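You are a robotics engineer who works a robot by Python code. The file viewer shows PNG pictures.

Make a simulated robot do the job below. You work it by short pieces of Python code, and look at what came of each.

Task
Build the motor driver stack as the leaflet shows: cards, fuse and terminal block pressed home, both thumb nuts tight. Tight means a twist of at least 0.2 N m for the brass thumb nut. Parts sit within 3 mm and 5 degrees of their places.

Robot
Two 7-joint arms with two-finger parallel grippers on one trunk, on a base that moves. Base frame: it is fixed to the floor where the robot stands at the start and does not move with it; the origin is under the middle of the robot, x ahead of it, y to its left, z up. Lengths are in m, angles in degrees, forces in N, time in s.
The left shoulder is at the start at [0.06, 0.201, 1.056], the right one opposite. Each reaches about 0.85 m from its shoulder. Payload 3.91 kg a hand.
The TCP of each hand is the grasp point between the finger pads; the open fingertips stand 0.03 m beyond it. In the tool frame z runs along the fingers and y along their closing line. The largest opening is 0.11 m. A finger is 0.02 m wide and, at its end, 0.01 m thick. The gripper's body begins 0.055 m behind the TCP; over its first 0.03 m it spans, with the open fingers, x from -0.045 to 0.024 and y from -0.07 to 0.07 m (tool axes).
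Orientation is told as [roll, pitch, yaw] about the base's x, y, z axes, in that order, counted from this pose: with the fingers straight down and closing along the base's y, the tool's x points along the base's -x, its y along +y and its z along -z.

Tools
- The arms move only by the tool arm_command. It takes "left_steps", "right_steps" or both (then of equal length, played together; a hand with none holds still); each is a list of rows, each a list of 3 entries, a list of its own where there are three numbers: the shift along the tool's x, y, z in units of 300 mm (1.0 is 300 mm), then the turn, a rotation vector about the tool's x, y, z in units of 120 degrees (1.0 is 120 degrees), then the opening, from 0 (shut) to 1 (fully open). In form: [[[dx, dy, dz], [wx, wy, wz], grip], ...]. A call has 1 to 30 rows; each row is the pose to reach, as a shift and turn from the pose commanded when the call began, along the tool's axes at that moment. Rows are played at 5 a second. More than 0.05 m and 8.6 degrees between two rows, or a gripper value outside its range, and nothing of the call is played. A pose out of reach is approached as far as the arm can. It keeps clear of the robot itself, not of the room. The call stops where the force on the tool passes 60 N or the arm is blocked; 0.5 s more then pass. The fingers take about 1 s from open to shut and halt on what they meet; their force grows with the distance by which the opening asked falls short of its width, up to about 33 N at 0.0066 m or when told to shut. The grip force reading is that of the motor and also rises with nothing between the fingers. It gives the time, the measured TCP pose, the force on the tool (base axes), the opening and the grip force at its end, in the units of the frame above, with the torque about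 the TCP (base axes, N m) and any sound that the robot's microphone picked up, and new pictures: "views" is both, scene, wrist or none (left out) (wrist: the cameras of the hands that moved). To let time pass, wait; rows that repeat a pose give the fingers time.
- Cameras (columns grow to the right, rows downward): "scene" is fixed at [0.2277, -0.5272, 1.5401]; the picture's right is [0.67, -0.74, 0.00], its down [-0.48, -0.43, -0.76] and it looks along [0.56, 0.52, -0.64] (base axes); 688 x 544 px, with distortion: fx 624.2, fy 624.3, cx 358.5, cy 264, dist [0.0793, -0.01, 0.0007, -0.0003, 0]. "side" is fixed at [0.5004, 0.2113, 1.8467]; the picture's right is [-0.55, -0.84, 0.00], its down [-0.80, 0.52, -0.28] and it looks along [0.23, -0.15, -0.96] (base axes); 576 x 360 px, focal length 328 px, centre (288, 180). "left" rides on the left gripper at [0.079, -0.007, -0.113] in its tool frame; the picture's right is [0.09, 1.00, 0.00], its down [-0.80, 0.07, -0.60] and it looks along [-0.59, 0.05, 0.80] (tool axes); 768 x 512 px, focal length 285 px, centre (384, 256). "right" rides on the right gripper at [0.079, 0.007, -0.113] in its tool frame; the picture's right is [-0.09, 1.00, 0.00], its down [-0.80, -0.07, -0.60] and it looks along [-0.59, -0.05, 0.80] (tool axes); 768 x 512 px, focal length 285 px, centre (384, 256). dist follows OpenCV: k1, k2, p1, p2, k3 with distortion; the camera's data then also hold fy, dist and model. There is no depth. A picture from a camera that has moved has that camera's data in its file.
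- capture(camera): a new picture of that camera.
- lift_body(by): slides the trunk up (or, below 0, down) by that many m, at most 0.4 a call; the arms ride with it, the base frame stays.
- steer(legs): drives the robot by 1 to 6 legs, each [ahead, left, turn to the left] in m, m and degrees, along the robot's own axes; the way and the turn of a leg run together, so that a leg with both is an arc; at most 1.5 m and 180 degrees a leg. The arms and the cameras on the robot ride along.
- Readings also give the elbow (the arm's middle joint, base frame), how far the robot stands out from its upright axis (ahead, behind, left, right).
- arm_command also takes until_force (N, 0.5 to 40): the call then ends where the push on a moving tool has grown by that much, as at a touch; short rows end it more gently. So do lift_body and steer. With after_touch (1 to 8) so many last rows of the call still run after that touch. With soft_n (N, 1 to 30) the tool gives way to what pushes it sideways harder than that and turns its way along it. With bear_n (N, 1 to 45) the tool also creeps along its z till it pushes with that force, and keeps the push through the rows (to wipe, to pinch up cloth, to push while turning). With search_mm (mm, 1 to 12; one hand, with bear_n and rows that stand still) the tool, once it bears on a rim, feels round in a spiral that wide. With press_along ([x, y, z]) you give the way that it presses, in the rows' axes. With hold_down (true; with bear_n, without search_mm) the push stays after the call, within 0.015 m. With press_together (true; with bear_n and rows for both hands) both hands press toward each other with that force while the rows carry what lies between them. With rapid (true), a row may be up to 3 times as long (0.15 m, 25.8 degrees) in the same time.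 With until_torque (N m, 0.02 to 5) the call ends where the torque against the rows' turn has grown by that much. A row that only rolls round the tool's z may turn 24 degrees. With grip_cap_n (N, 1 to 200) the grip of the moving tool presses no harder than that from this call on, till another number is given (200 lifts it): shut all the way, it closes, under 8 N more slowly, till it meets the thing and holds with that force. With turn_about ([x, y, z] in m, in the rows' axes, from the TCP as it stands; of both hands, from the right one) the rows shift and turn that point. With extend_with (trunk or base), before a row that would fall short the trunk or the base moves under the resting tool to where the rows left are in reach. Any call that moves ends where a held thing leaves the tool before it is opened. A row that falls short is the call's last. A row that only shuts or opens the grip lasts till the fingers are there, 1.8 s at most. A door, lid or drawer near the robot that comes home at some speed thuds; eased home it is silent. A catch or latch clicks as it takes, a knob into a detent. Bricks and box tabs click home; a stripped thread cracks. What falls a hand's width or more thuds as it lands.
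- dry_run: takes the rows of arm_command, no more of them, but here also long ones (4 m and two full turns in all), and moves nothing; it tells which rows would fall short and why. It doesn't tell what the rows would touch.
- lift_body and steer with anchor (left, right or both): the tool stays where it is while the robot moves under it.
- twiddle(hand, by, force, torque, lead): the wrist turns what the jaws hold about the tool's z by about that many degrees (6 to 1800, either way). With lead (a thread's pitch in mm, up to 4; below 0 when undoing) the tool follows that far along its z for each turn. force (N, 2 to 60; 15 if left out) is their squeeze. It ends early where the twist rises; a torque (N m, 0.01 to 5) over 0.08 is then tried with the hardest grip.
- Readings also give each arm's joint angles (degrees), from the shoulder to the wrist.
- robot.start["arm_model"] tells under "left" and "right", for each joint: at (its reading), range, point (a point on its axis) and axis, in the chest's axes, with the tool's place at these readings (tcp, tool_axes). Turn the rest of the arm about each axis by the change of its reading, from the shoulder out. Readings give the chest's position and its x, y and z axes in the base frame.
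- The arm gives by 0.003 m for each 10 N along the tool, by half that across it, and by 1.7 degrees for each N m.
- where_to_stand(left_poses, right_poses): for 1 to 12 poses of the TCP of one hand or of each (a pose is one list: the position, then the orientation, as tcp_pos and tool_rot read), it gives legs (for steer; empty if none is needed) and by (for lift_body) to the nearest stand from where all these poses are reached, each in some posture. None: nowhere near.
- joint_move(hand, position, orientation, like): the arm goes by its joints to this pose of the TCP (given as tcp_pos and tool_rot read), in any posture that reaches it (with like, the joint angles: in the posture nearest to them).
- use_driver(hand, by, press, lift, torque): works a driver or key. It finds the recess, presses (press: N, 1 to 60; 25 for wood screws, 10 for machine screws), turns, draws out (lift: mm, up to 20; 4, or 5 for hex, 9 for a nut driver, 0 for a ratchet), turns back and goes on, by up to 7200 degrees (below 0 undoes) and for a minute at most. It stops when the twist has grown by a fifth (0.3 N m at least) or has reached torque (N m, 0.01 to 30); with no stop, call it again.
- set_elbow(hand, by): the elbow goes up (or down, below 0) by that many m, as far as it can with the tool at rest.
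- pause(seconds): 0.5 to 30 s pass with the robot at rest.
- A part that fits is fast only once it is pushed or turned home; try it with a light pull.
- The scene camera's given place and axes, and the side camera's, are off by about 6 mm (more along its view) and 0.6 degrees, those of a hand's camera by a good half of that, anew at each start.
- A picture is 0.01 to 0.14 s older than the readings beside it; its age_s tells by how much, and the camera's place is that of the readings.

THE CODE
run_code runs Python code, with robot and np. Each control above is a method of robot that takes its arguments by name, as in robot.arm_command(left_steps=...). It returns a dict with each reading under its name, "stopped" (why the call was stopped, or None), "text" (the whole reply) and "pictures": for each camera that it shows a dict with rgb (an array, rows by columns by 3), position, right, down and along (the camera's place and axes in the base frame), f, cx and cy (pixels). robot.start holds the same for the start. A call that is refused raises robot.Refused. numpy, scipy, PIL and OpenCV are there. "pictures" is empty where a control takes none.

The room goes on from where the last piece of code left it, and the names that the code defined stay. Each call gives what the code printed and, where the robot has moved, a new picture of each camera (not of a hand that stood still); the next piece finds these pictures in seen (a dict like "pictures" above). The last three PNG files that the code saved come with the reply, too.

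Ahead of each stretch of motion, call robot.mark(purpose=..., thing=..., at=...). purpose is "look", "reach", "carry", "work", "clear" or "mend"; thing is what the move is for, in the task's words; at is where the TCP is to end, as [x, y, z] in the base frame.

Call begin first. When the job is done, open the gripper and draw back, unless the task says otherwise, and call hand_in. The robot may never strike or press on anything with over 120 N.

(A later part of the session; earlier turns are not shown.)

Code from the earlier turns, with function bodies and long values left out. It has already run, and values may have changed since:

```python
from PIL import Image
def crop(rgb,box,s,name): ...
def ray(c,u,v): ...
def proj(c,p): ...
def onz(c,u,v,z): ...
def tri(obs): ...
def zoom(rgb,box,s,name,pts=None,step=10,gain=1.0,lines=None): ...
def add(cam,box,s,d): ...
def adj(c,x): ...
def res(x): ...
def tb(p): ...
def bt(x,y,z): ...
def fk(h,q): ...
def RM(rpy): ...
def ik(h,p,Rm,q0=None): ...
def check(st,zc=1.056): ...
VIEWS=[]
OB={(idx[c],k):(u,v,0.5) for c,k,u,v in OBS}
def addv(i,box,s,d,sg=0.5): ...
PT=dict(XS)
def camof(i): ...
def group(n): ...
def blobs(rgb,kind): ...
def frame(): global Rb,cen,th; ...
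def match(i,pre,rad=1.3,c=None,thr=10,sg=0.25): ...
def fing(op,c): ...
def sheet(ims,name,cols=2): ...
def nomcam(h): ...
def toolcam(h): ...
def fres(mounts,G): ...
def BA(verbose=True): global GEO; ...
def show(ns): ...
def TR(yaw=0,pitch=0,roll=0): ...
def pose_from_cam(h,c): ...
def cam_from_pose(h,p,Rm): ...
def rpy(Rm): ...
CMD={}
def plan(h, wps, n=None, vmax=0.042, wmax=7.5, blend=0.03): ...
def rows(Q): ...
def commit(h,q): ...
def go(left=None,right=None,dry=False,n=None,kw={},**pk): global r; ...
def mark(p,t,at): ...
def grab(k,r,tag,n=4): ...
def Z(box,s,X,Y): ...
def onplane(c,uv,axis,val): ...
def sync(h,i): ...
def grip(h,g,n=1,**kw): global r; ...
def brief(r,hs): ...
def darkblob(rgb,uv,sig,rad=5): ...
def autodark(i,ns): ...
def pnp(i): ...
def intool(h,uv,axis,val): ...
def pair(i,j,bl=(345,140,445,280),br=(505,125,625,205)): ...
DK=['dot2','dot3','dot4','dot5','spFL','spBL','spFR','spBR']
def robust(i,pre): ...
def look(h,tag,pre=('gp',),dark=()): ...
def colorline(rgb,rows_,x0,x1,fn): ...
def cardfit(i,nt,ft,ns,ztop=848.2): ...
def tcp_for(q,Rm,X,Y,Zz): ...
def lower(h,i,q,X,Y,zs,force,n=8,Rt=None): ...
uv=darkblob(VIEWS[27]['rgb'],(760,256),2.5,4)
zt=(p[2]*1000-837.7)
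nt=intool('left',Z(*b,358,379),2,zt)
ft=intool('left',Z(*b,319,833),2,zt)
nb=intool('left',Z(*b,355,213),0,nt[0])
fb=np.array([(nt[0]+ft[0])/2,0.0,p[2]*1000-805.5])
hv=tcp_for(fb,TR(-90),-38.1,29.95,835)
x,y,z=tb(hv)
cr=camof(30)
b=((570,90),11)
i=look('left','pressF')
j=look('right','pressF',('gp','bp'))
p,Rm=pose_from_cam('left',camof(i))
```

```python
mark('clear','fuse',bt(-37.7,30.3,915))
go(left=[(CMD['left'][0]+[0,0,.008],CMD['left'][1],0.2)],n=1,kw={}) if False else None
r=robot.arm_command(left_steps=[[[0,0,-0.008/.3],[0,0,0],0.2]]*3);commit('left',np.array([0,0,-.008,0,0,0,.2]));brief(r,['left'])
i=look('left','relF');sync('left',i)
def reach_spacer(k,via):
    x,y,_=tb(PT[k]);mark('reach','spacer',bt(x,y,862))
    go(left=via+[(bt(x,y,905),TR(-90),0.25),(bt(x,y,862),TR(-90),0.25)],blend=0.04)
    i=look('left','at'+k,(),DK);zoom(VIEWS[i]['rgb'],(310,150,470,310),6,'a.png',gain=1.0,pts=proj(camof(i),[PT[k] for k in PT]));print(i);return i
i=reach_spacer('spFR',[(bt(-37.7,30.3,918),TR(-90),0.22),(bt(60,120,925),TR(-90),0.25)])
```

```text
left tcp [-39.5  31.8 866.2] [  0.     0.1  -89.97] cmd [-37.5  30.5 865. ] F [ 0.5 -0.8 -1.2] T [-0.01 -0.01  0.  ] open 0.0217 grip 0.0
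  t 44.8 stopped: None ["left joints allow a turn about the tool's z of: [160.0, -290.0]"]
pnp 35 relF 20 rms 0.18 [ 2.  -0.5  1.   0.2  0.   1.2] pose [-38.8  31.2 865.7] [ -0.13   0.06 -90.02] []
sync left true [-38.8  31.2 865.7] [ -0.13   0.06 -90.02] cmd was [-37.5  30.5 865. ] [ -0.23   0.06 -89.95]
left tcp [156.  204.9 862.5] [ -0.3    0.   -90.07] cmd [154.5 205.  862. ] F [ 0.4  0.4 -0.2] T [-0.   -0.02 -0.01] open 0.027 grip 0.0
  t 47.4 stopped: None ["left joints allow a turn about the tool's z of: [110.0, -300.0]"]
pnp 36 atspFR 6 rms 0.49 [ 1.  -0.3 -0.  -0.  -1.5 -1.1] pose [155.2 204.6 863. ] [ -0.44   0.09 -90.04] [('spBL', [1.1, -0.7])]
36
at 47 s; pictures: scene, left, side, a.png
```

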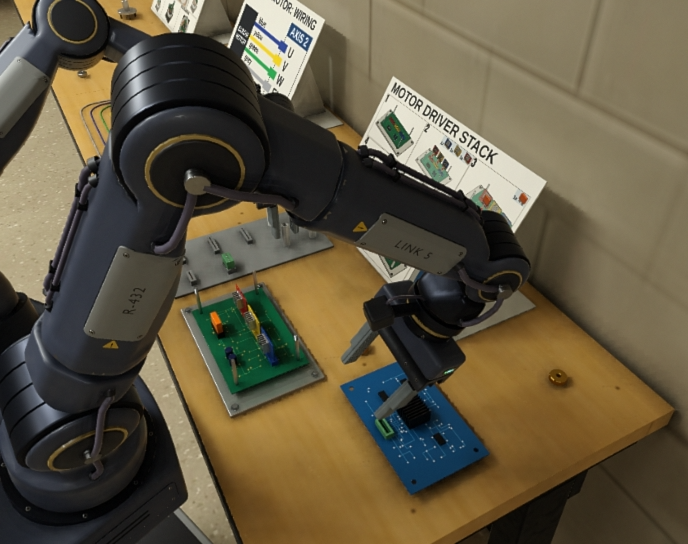

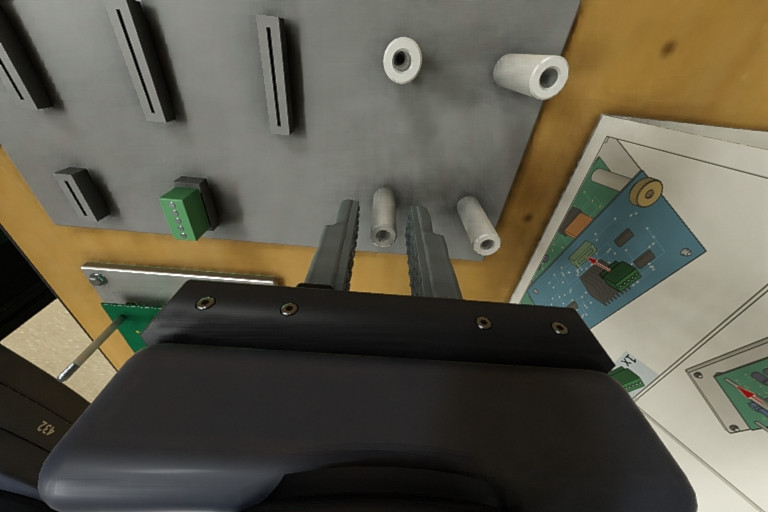

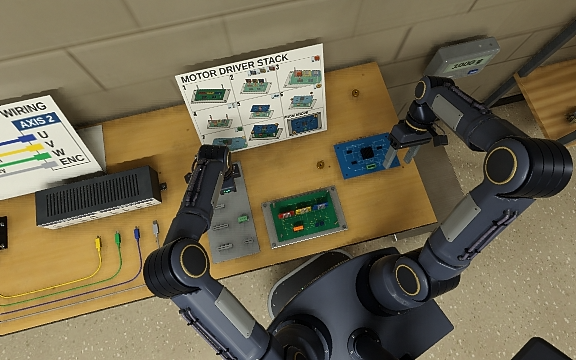

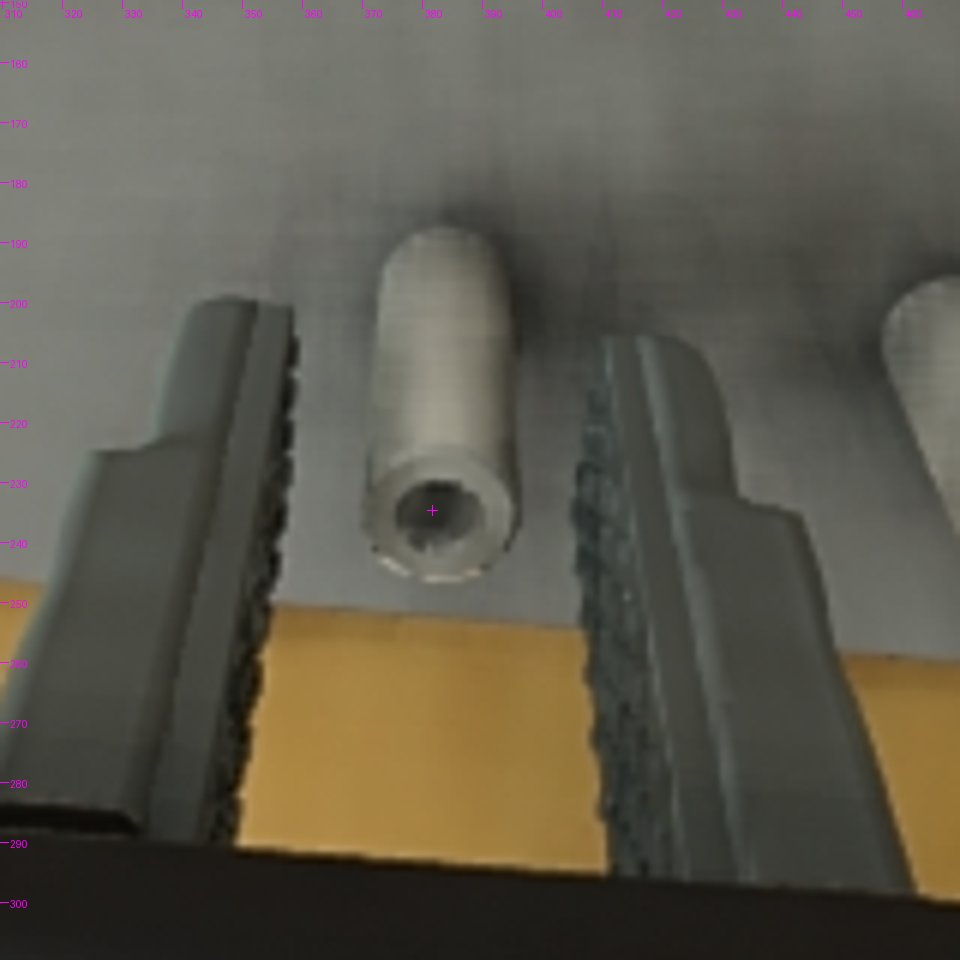

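```python
grip('left',0)
ig=look('left','gripS1',(),['dot2','dot3']);vl=VIEWS[ig];print(ig)
sheet([zoom(vl['rgb'],b_,8,None,gain=1.0,step=5,pts=proj(camof(ig),[PT[k] for k in PT])) for b_ in[(355,180,415,255),(372,25,432,95),(520,45,580,110),(455,190,515,265),(155,170,215,245),(45,320,130,390)]],'a.png',3)
Image.fromarray(vl['rgb'][150:420,510:720][::-1,::-1]).resize((1050,1350),Image.BICUBIC).save('b.png')
```

```text
left tcp [155.2 204.8 862.7] [ -0.1    0.   -90.17] cmd [154.5 205.  862. ] F [ 1.   0.4 -0.3] T [-0.02  0.02  0.01] open 0.0128 grip 32.8
  t 48.4 stopped: None ["left joints allow a turn about the tool's z of: [110.0, -300.0]"]
TOO FEW POINTS 1
TOO FEW POINTS 1
37
at 48 s; pictures: scene, left, side, b.png
```

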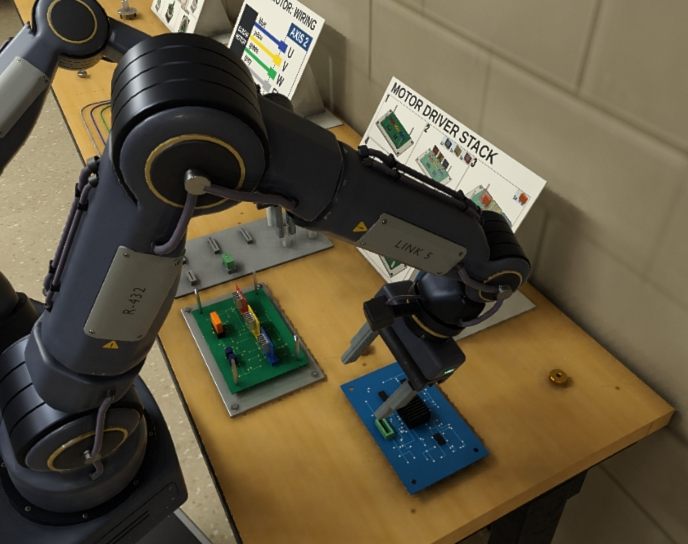

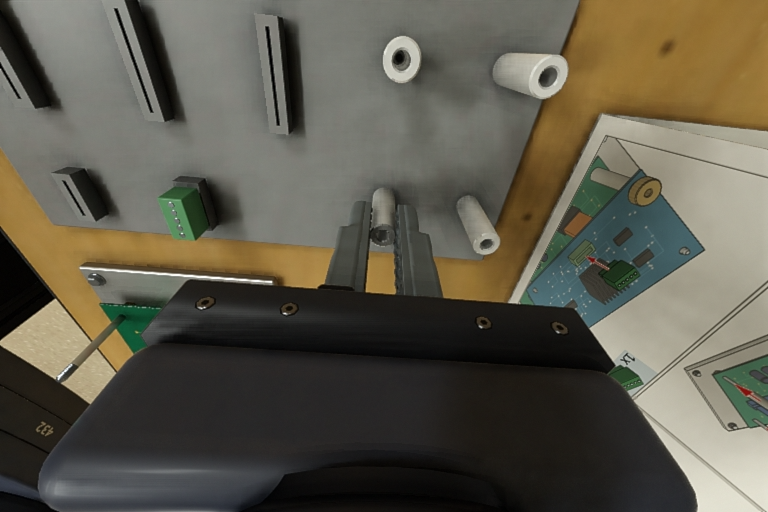

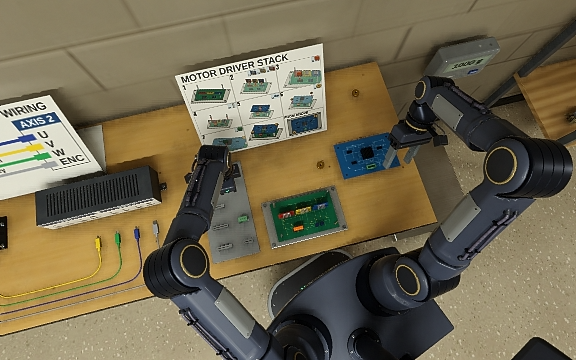

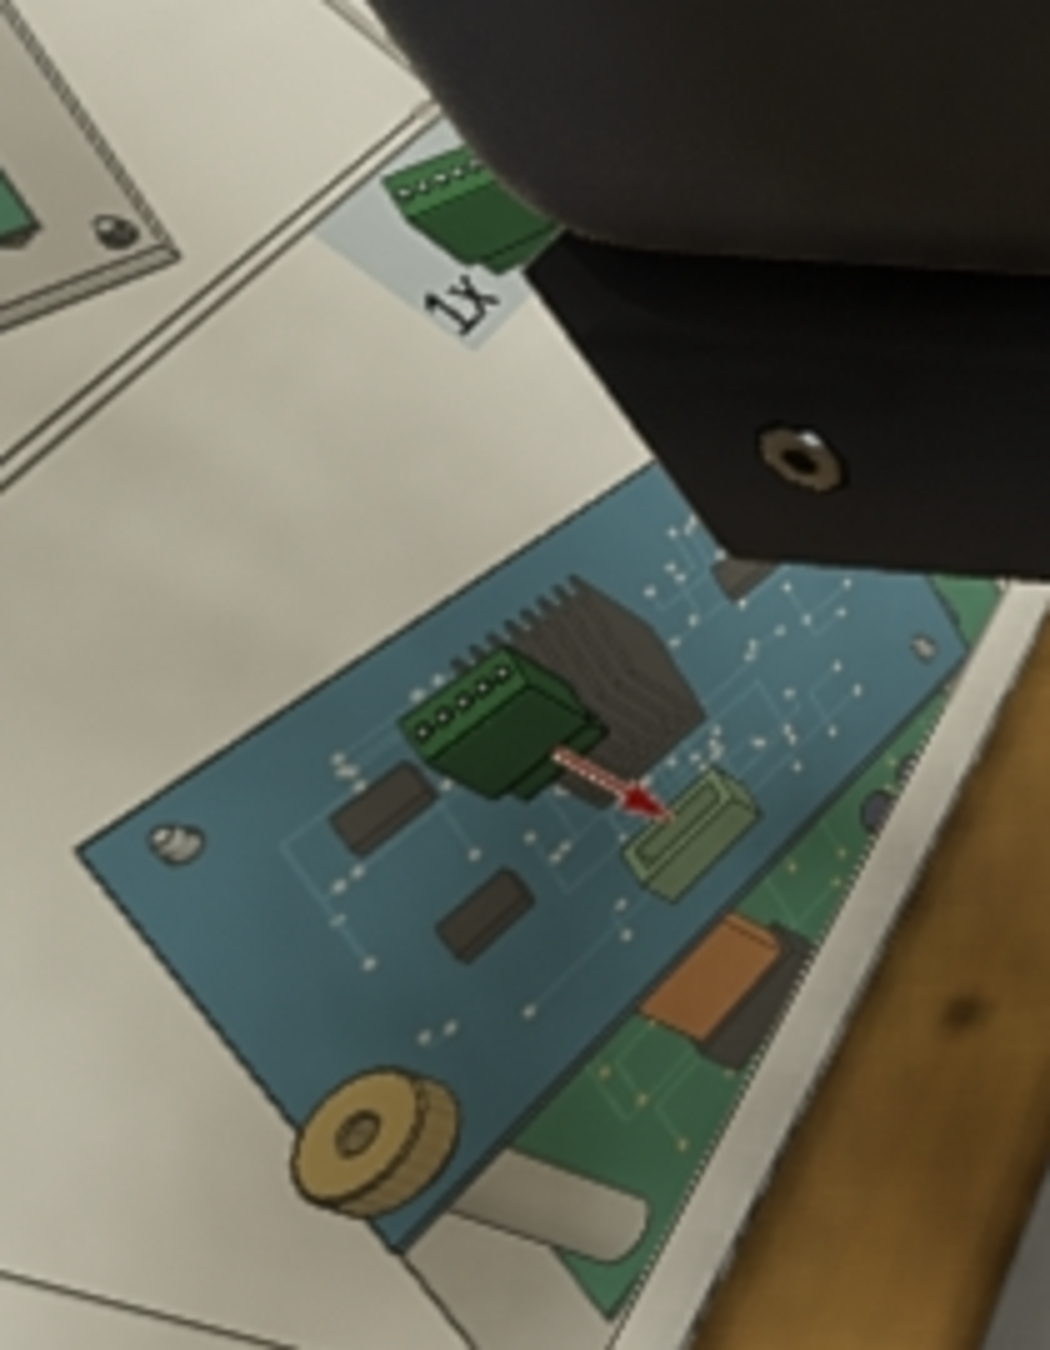

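```python
sheet([zoom(vl['rgb'],b_,8,None,gain=1.0,step=5,pts=proj(camof(ig),[PT[k] for k in PT])) for b_ in[(355,180,415,255),(372,25,432,95),(520,45,580,110),(455,190,515,265),(155,170,215,245),(45,320,105,390)]],'a.png',3)
```

```text
at 48 s; pictures: a.png
```

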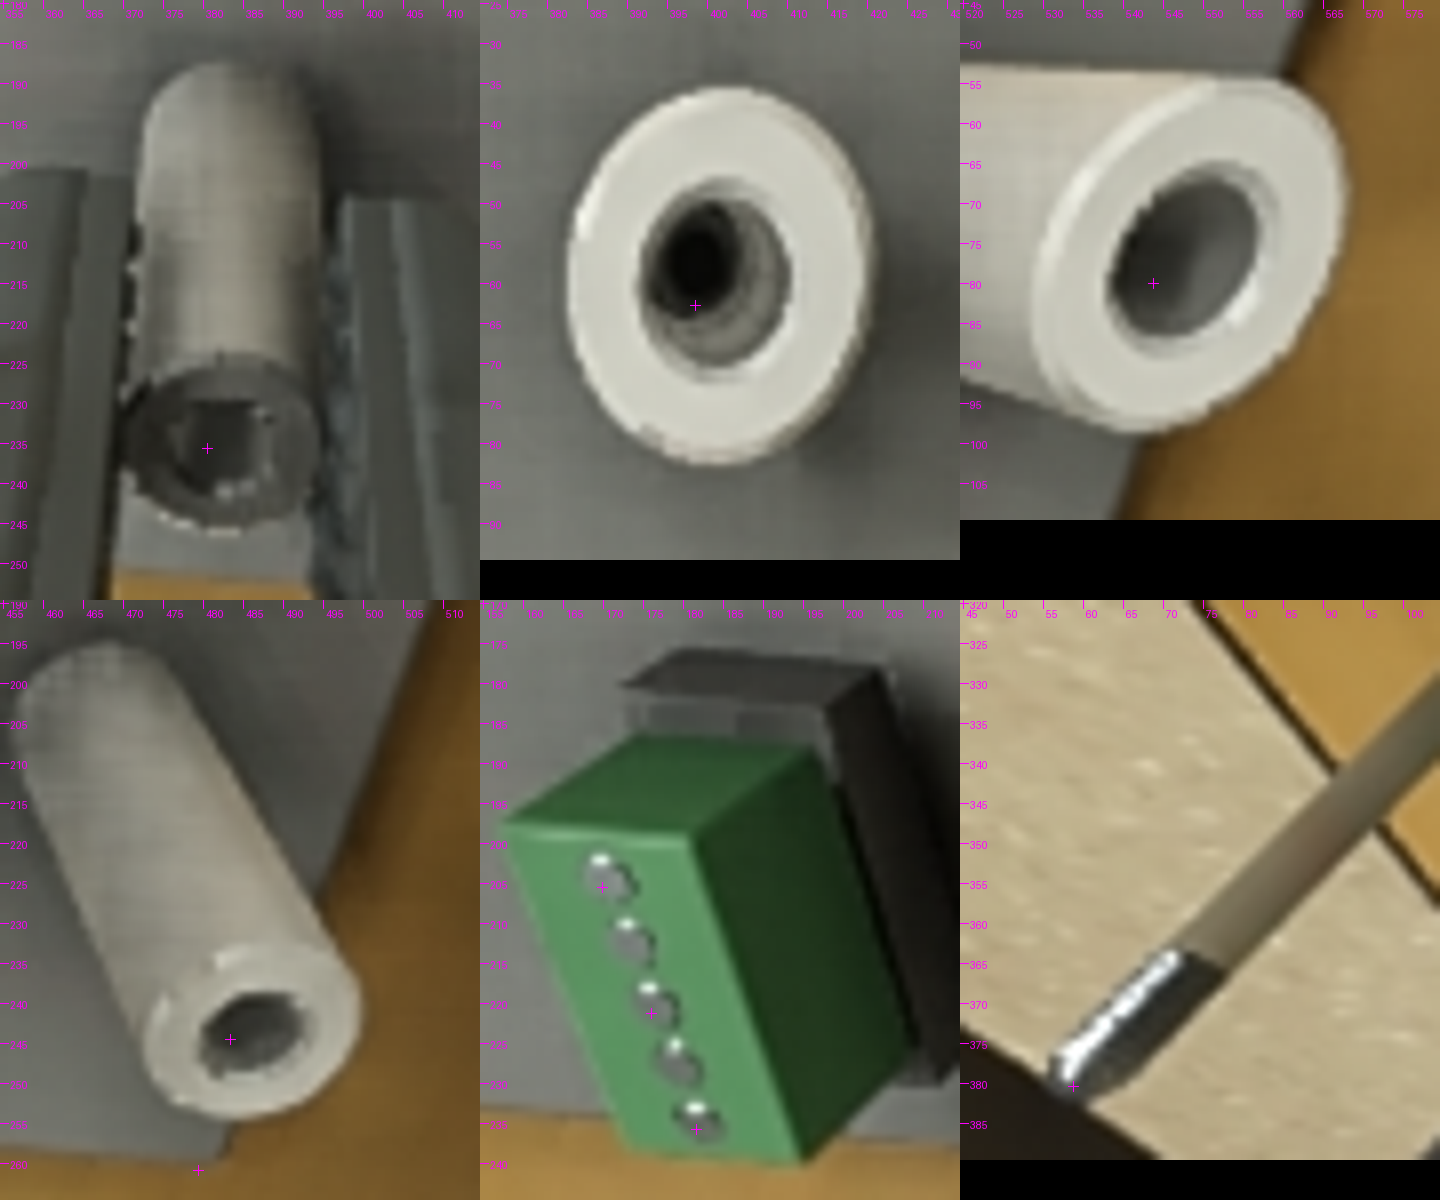

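```python
for k in['spFL','spBL','spBR','spFR']: OB.pop((36,k),None)
addv(37,(372,25),8,dict(spFL=(240,277)),0.5);addv(37,(520,45),8,dict(spBL=(230,256)),0.5);addv(37,(455,190),8,dict(spBR=(253,433),tBR=(222,558)),0.5)
addv(37,(155,170),8,dict(tmL=(128,279),tmC=(177,407),tmR=(220,522)),0.5)
p,Rm=pnp(37);CMD['left'][0]=p;CMD['left'][1]=Rm
def spacerfit(p,top,near):
    zt=p[2]*1000-852.3;t=intool('left',top,2,zt);b_=intool('left',near,2,zt+47.0)-[6.3,0,0];print('top',t,'bottom',b_);return t,b_
t_,b_=spacerfit(p,(382.3,235.1),(383.6,187.4))
sb=np.array([(t_[0]+b_[0])/2,0,b_[2]])
ST={'FR':(-49.1,-84.6,872.5),'BR':(49.0,-84.8,875.5),'FL':(-49.05,84.6,875.7),'BL':(48.9,84.9,872.6)}
def carry_spacer(k,x0,y0):
    X,Y,Zt=ST[k];hv=tcp_for(sb,TR(-90),X,Y,Zt+4);x,y,z=tb(hv)
    mark('carry','spacer',tcp_for(sb,TR(-90),X,Y,820))
    d=np.array([x0-x,y0-y]);L=np.linalg.norm(d);d/=L
    go(left=[(bt(x0,y0,925),TR(-90),0),(bt(x0-d[0]*50,y0-d[1]*50,952),TR(-90),0),(bt(x+d[0]*12,y+d[1]*12,952),TR(-90),0),(bt(x,y,948),TR(-90),0),(hv,TR(-90),0)],blend=0.024)
    i=look('left','hov'+k);j=look('right','hov'+k,('gp','bp'))
    p,Rm=pose_from_cam('left',camof(i));print(i,j,'spacer bottom',tb(p+Rm@sb/1000))
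    return i,j
i,j=carry_spacer('FR',155,205)
def cyl(c,ctr,Rm,rad,n=24):
    a=np.linspace(0,2*np.pi,n+1);return proj(c,ctr+(Rm@np.stack([np.cos(a),np.sin(a),0*a])*rad/1000).T)
def showsp(i,j,k):
    p,Rm=pose_from_cam('left',camof(i));cb_=p+Rm@sb/1000;ims=[]
    for v,s,w in((i,9,45),(j,12,34)):
        c=camof(v);u,vv=proj(c,cb_)[0]
        ims.append(zoom(VIEWS[v]['rgb'],(u-w,vv-w,u+w,vv+w+20),s,None,gain=1.2,step=5,lines=[cyl(c,cb_,Rm,6.5),cyl(c,cb_-Rm[:,2]*.047,Rm,6.5),cyl(c,bt(*ST[k]),np.eye(3),2),cyl(c,bt(*ST[k][:2],820),np.eye(3),2.5)]))
    sheet(ims,'a.png')
showsp(i,j,'FR')
```

```text
pnp 37 gripS1 8 rms 0.34 [-1.   0.4  1.2 -0.8 -1.3  0.8] pose [154.6 204.5 863.1] [  0.02  -0.02 -89.96] []
top [ 0.  -0.2 10.8] bottom [ 0.1 -0.6 57.8]
left tcp [-48.2 -82.9 933.1] [ -0.1    0.   -90.07] cmd [-49.1 -84.7 934.3] F [-1.  -0.1  0. ] T [-0.01 -0.01  0.01] open 0.0128 grip 32.7
  t 51.5 stopped: None ["left joints allow a turn about the tool's z of: [170.0, -250.0]"]
pnp 38 hovFR 25 rms 0.06 [ 0.4  1.3  0.1 -0.4 -0.3  0.9] pose [-48.6 -83.8 933.3] [ -0.12  -0.   -90.07] []
pnp 39 hovFR 45 rms 0.14 [-0.1  0.5 -0.2 -0.7  0.2  0.2] pose [  68.8 -286.3  986. ] [20.14 22.05 11.87] []
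38 39 spacer bottom [-48.7 -83.8 875.5]
at 51 s; pictures: scene, left, side, a.png
```

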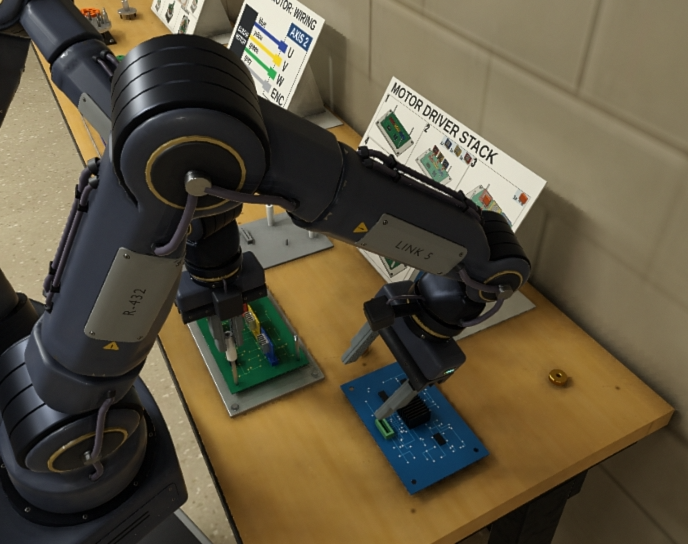

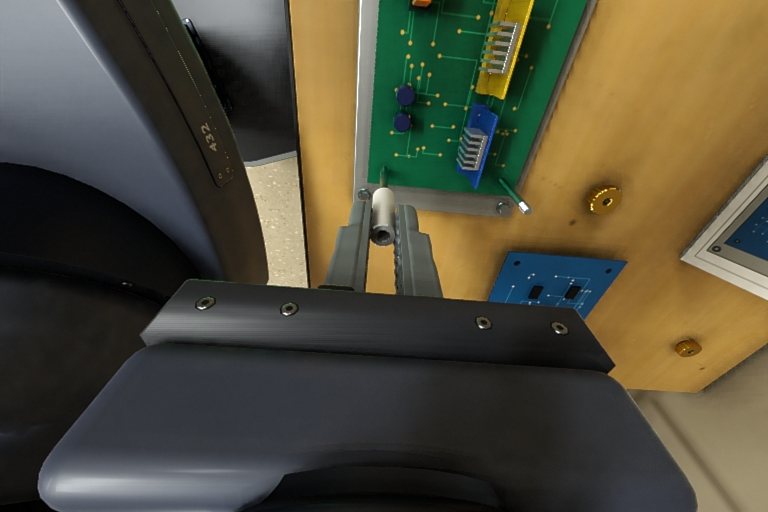

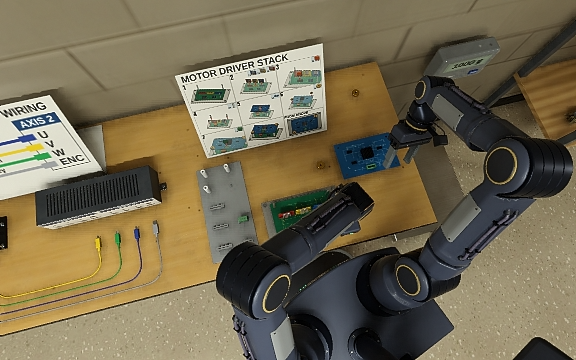

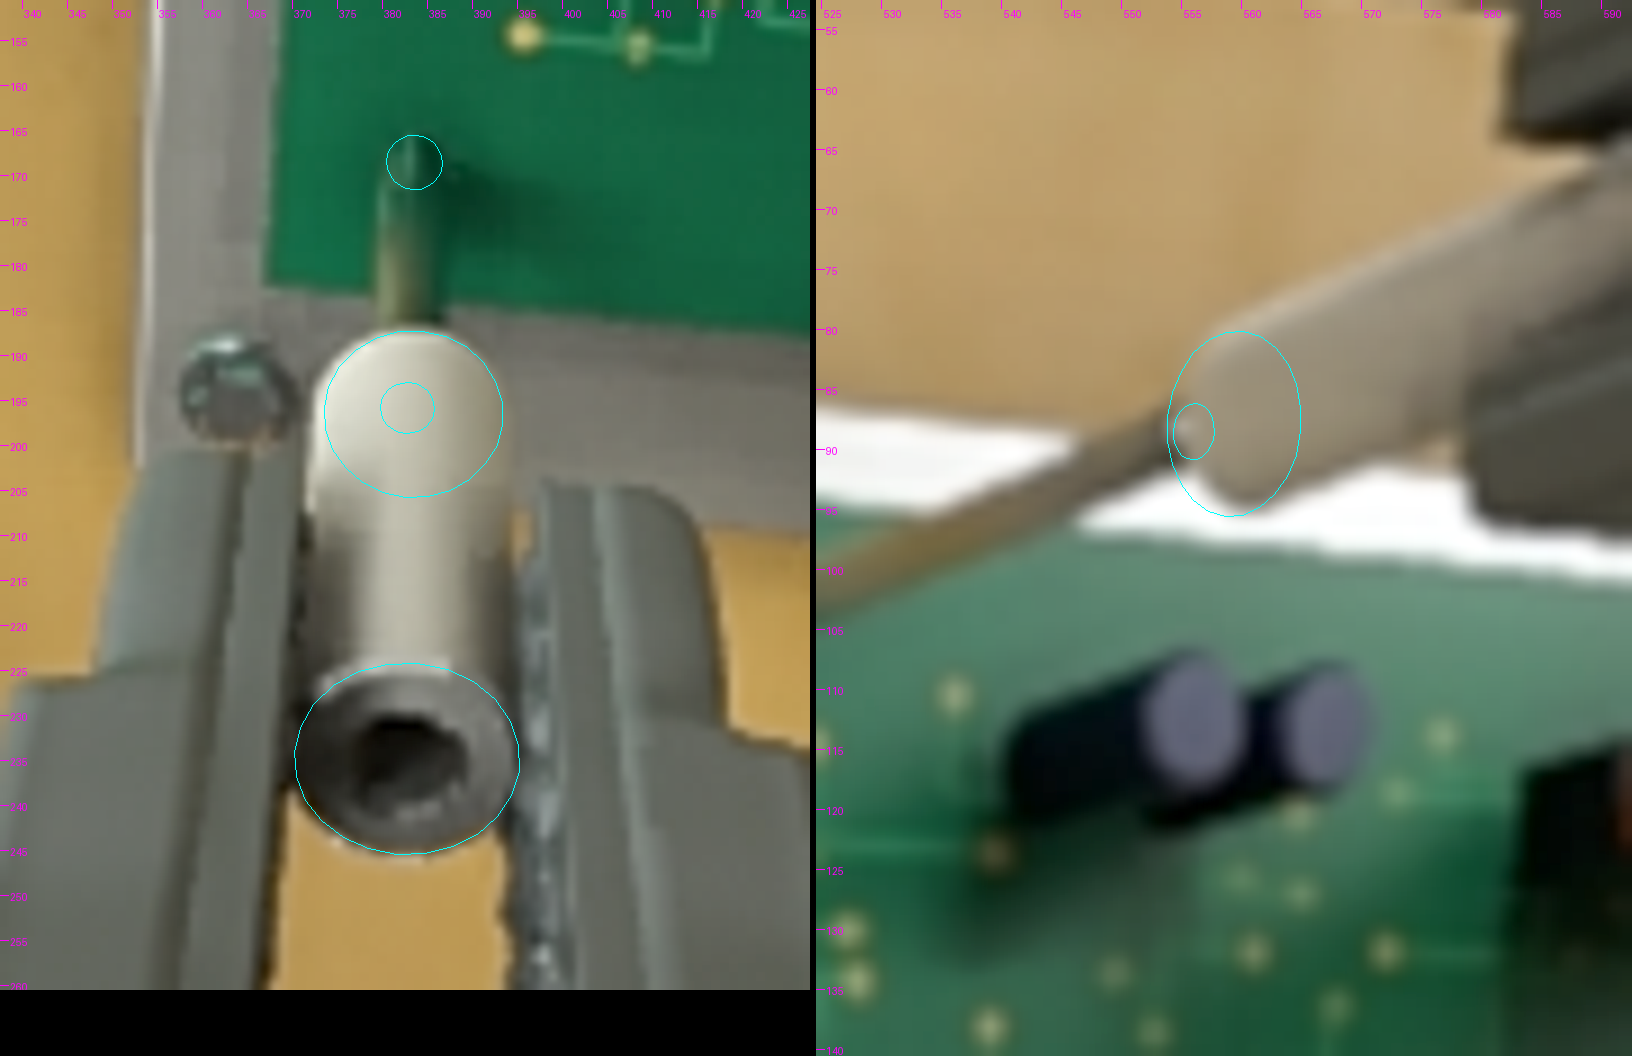

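```python
sb[1]=-0.25
def set_spacer(i,k):
    X,Y,Zt=ST[k];p,Rm=pose_from_cam('left',camof(i));CMD['left'][0]=p;CMD['left'][1]=Rm
    zs=[Zt+1,Zt-4]+list(np.linspace(Zt-4,817.5,9)[1:]);Rs=Rm
    Q=np.array([np.r_[Rs.T@(tcp_for(sb,Rm,X,Y,z)-p),0,0,0,0] for z in zs])
    global r
    r=robot.arm_command(left_steps=rows(Q),until_force=6);commit('left',Q[-1]);brief(r,['left'])
    i=look('left','set'+k);j=look('right','set'+k,('gp','bp'))
    p,Rm=pose_from_cam('left',camof(i));print(i,j,'spacer bottom',tb(p+Rm@sb/1000));showsp(i,j,k);return i
i=set_spacer(38,'FR')
```

```text
left tcp [-47.5 -84.8 877.8] [ -0.1    0.   -90.17] cmd [-48.7 -84.6 875.3] F [0.2 0.1 3.5] T [ 0.06 -0.02  0.  ] open 0.0128 grip 33.2
  t 54.2 stopped: None ["left joints allow a turn about the tool's z of: [170.0, -260.0]"]
pnp 40 setFR 23 rms 0.17 [ 0.3  0.5 -2.  -0.4 -2.1  1. ] pose [-48.5 -84.9 878.3] [ -0.11  -0.02 -90.18] []
pnp 41 setFR 43 rms 0.16 [-0.1  0.4 -0.2 -0.5  0.1  0.3] pose [  68.6 -286.5  986.1] [20.15 22.05 11.85] []
40 41 spacer bottom [-48.9 -84.9 820.5]
at 54 s; pictures: scene, left, side, a.png
```

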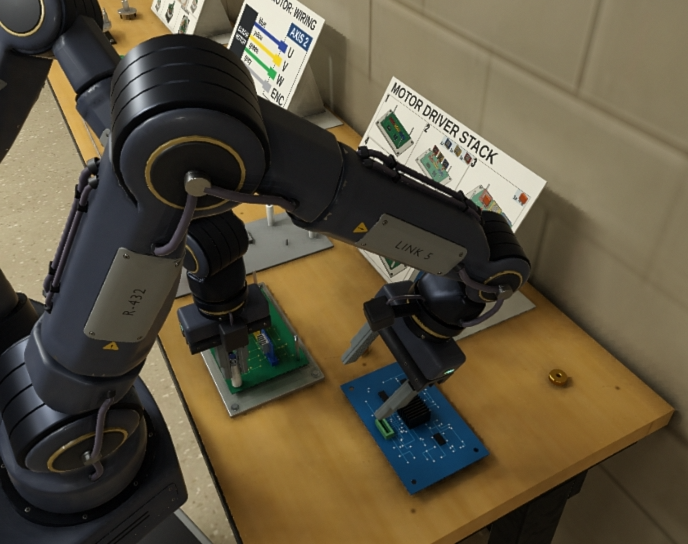

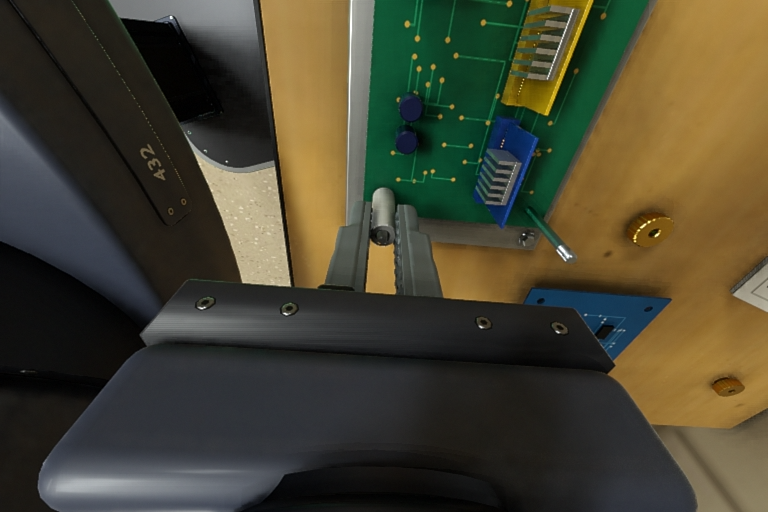

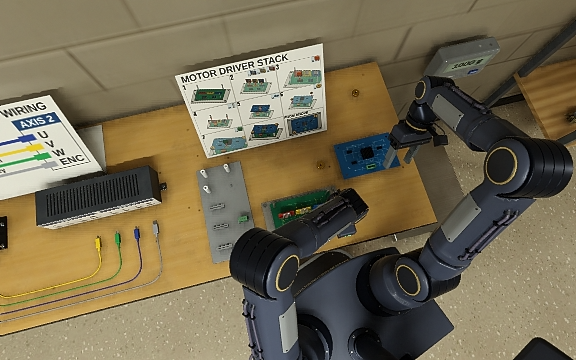

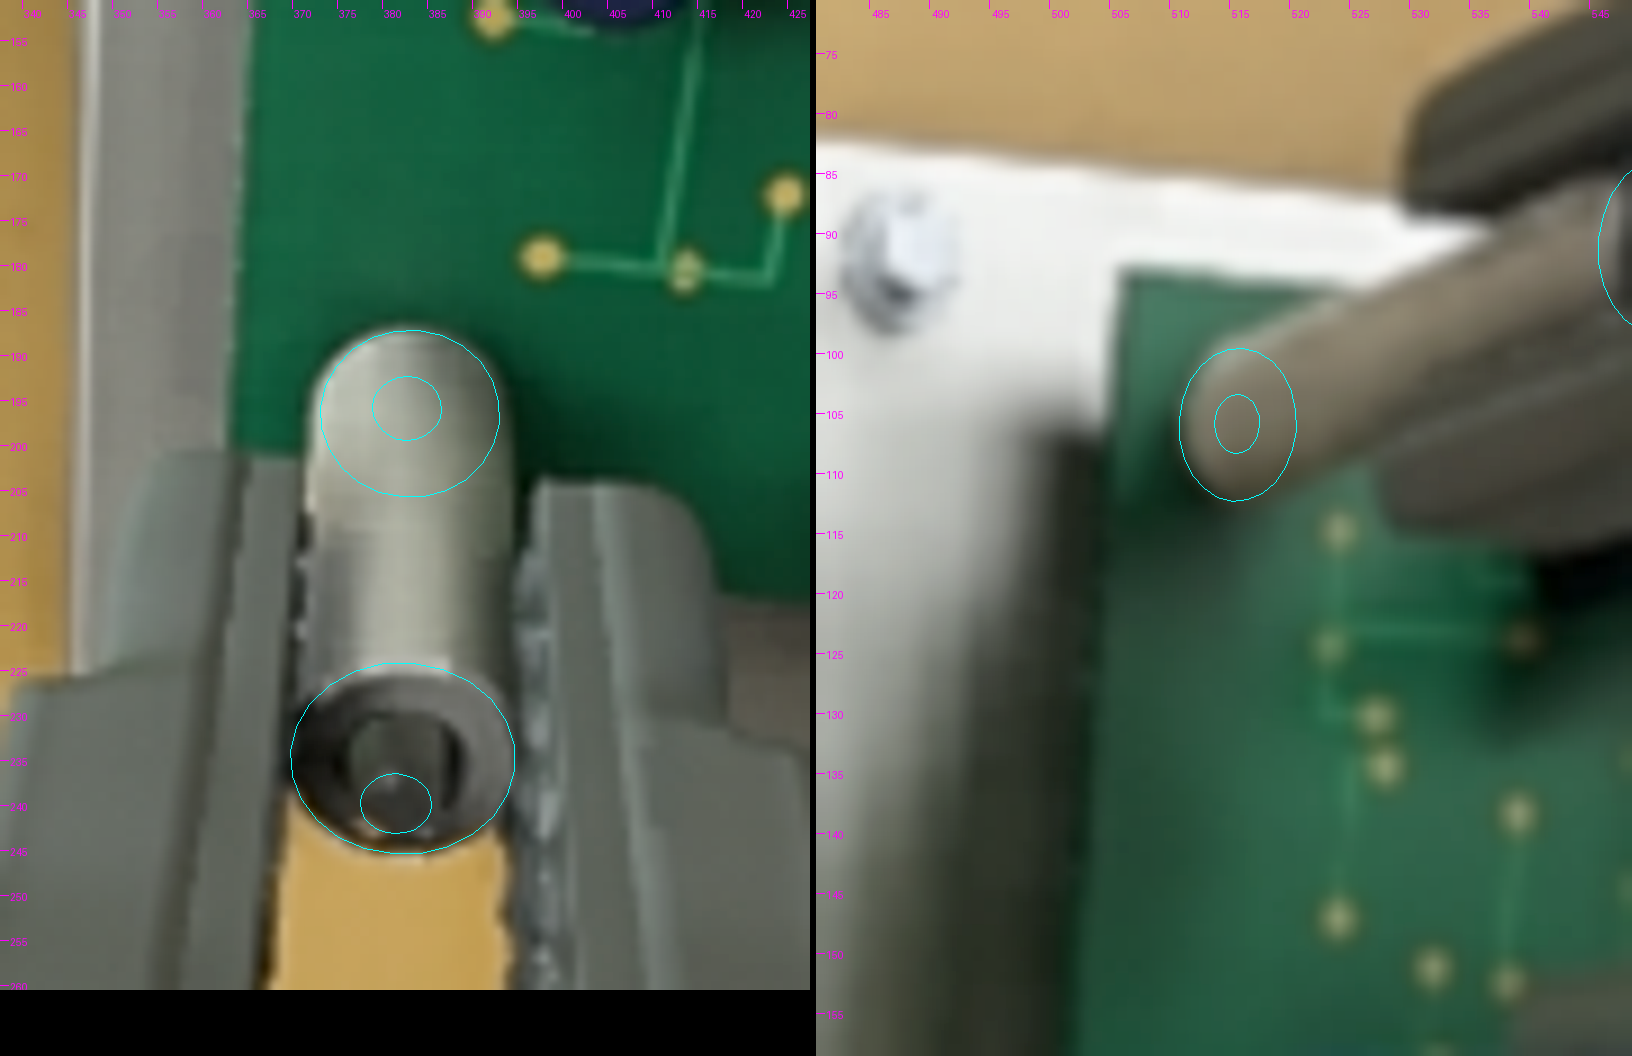

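```python
def release_spacer(k):
    X,Y,_=ST[k];mark('clear','spacer',bt(X,Y,922));grip('left',0.24)
    i=look('left','rel'+k);sync('left',i);return [(bt(X,Y,922),TR(-90),0.25)]
via=release_spacer('FR')
i=reach_spacer('spFL',via+[(bt(60,120,928),TR(-90),0.25),(bt(150,270,920),TR(-90),0.25)])
```

```text
left tcp [-50.3 -84.6 876.9] [ -0.2    0.1  -90.17] cmd [-48.7 -84.6 875.3] F [-0.4  0.2  0. ] T [-0.01 -0.   -0.02] open 0.0267 grip 0.1
  t 55.4 stopped: None ["left joints allow a turn about the tool's z of: [170.0, -260.0]"]
pnp 42 relFR 22 rms 0.14 [ 0.3 -0.3 -0.8  0.  -2.3  0.8] pose [-48.  -85.1 876.3] [ -0.2    0.03 -90.15] []
sync left true [-48.  -85.1 876.3] [ -0.2    0.03 -90.15] cmd was [-48.7 -84.6 875.3] [ -0.12  -0.   -90.07]
left tcp [151.7 281.6 862. ] [  0.2    0.2  -89.97] cmd [154.3 280.  862. ] F [ 0.2 -0.5 -1.4] T [ 0.03  0.02 -0.01] open 0.0267 grip 0.1
  t 58.9 stopped: None ["left joints allow a turn about the tool's z of: [100.0, -300.0]"]
pnp 43 atspFL 6 rms 0.32 [-0.7  1.5 -0.2 -1.  -1.6 -0. ] pose [152.1 280.9 863.1] [  0.13   0.11 -90.08] []
43
at 59 s; pictures: scene, left, side, a.png
```

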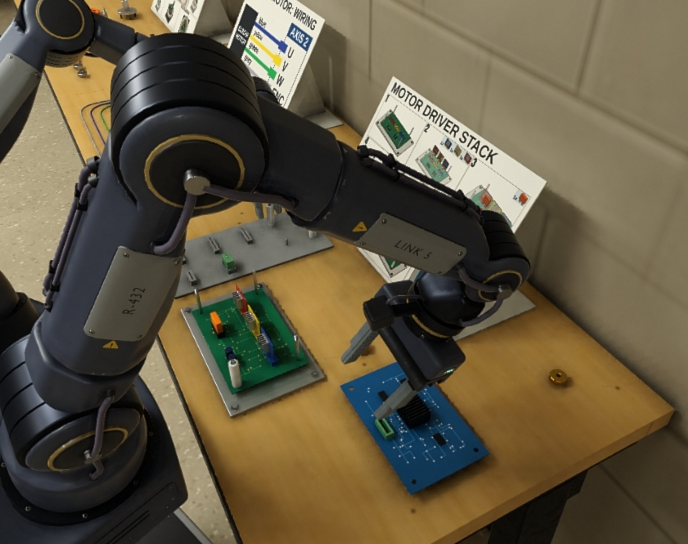

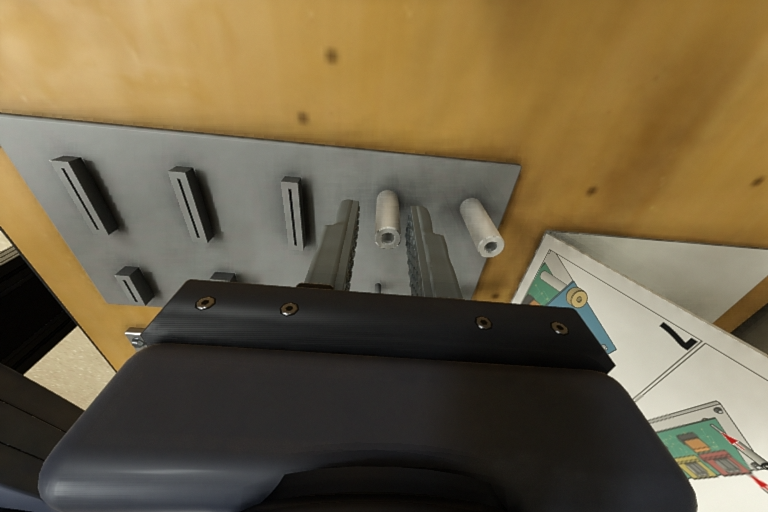

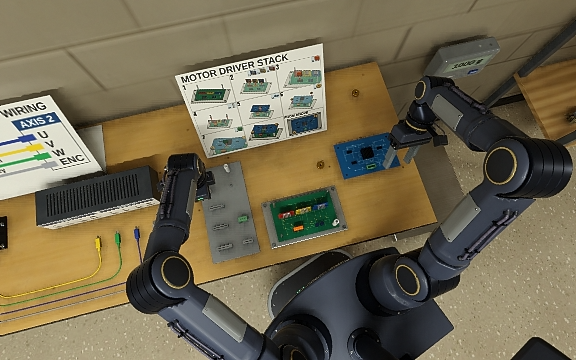

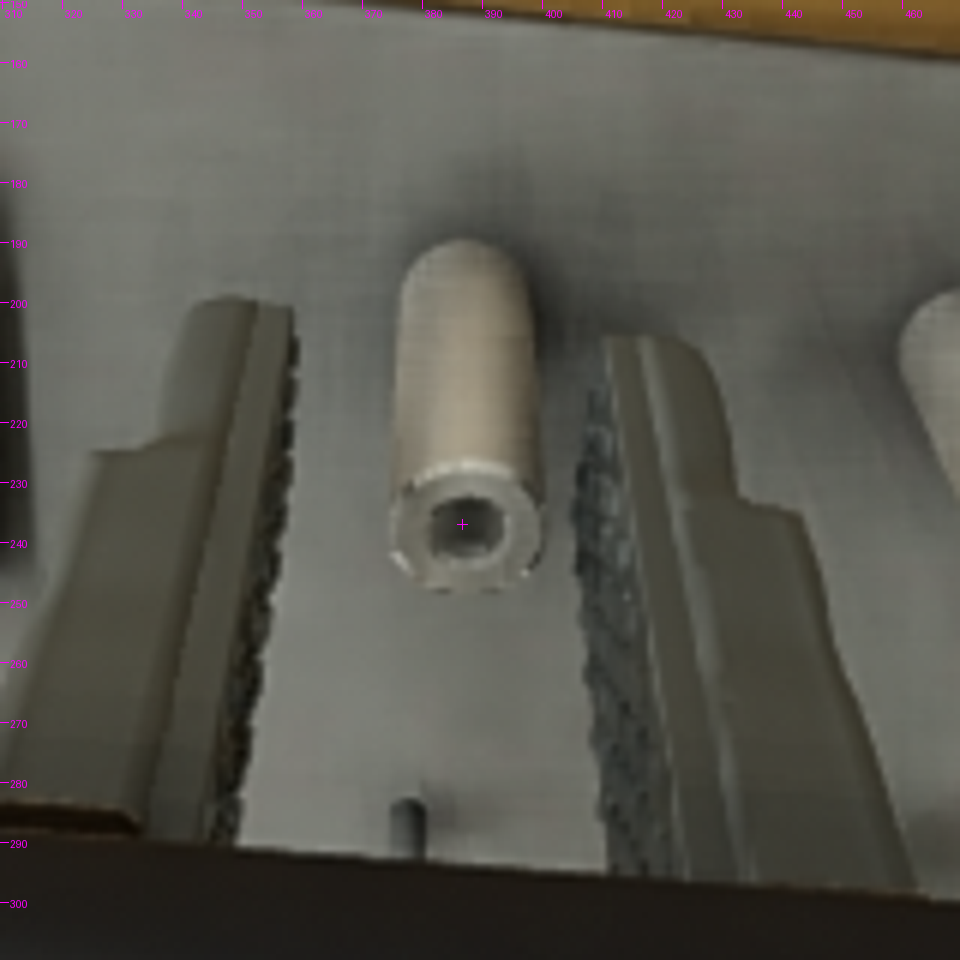

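```python
def close_at(h,d,g0,**kw):
    global r
    d=np.array(d)/1000
    if np.linalg.norm(d)<0.0008: return grip(h,0,**kw)
    Q=np.array([np.r_[d,0,0,0,g0],np.r_[d,0,0,0,0]])
    r=robot.arm_command(**{h+'_steps':rows(Q)},**kw);commit(h,Q[-1]);brief(r,[h]);return r
sync('left',43);t_=intool('left',(387.2,237.5),2,10.8);print(t_)
close_at('left',[t_[0],t_[1]+0.2,0],0.22)
ig=look('left','gripS2',(),['dot2','dot3','dot4','dot5','spBL']);print(ig)
p,Rm=pose_from_cam('left',camof(ig));sb=np.array([0,-0.25,p[2]*1000-805.3])
def showheld(ig):
    c=toolcam('left');I=np.eye(3)
    zoom(VIEWS[ig]['rgb'],(355,180,415,255),12,'a.png',gain=1.3,step=5,lines=[cyl(c,sb/1000,I,6.5),cyl(c,sb/1000-[0,0,.047],I,6.5),cyl(c,sb/1000-[0,0,.047],I,3.2)])
showheld(ig)
```

```text
sync left true [152.1 280.9 863.1] [  0.13   0.11 -90.08] cmd was [154.3 280.  862. ] [  0.   0. -90.]
[-1.2  2.4 10.8]
left tcp [155.  279.1 862.3] [  0.2    0.3  -89.97] cmd [154.7 279.7 863.1] F [ 0.6 -0.2 -0.4] T [0.02 0.01 0.03] open 0.0127 grip 32.9
  t 59.7 stopped: None ["left joints allow a turn about the tool's z of: [100.0, -300.0]"]
pnp 44 gripS2 5 rms 0.28 [-0.7  0.5  1.2 -0.9 -1.3  0.1] pose [154.7 279.4 862.6] [  0.22   0.17 -90.04] []
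44
at 60 s; pictures: scene, left, side, a.png
```

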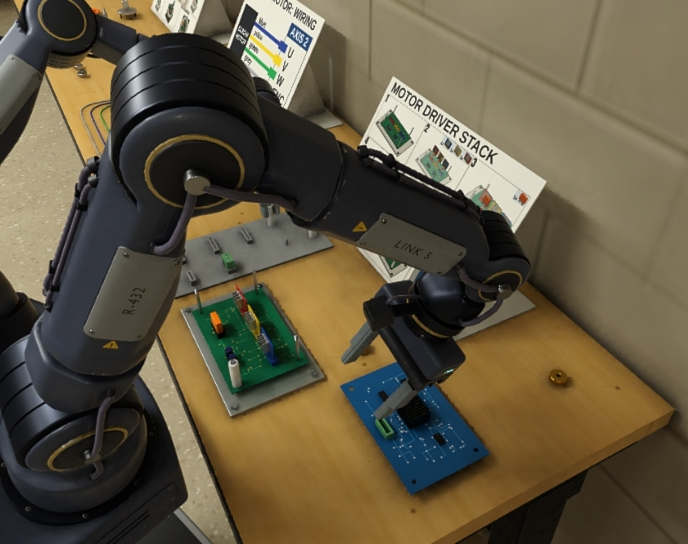

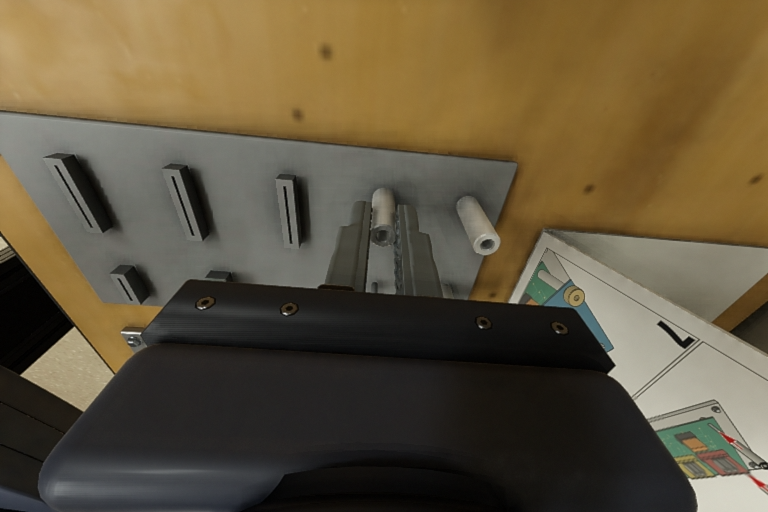

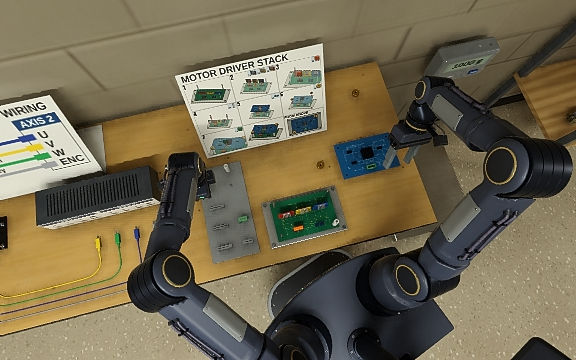

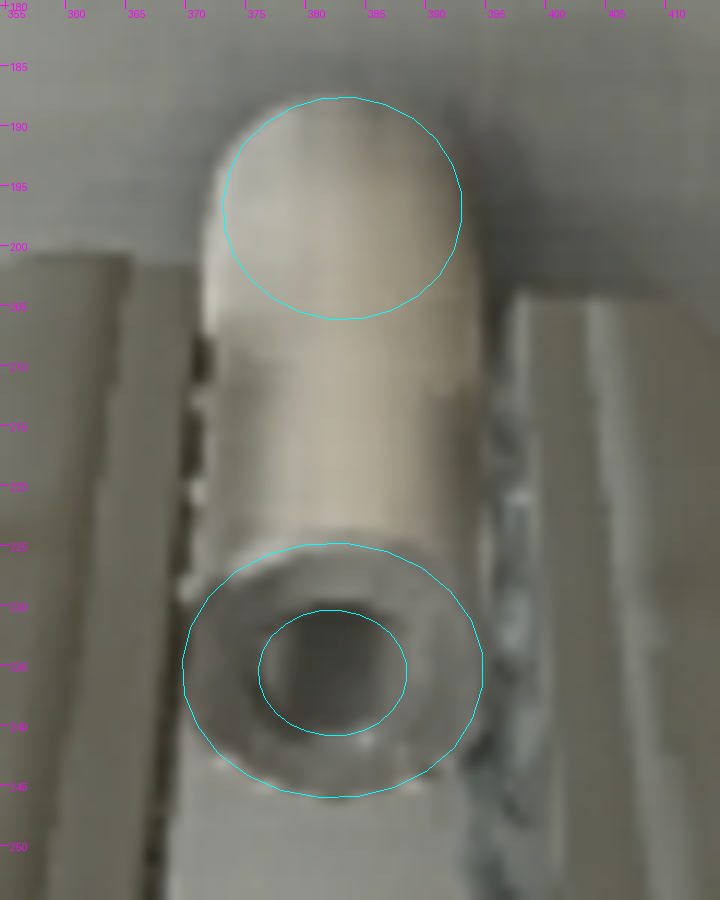

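```python
sync('left',44)
i,j=carry_spacer('BR',154.7,279.4);showsp(i,j,'BR')
```

```text
sync left true [154.7 279.4 862.6] [  0.22   0.17 -90.04] cmd was [154.7 279.7 863.1] [  0.13   0.11 -90.08]
left tcp [ 52.1 -84.7 937. ] [ -0.1   -0.3  -89.87] cmd [ 49.2 -84.8 936.8] F [-0.1 -0.6 -0.3] T [0.   0.   0.03] open 0.0127 grip 32.2
  t 62.7 stopped: None ["left joints allow a turn about the tool's z of: [150.0, -270.0]"]
pnp 45 hovBR 22 rms 0.16 [ 0.2 -0.7 -0.3  0.3 -0.5  1.4] pose [ 51.5 -85.2 937.8] [ -0.12  -0.23 -89.98] []
pnp 46 hovBR 42 rms 0.13 [-0.1  0.4 -0.2 -0.6  0.2  0.2] pose [  68.7 -286.3  986. ] [20.14 22.05 11.87] []
45 46 spacer bottom [ 51.2 -85.4 880.5]
at 63 s; pictures: scene, left, side, a.png
```

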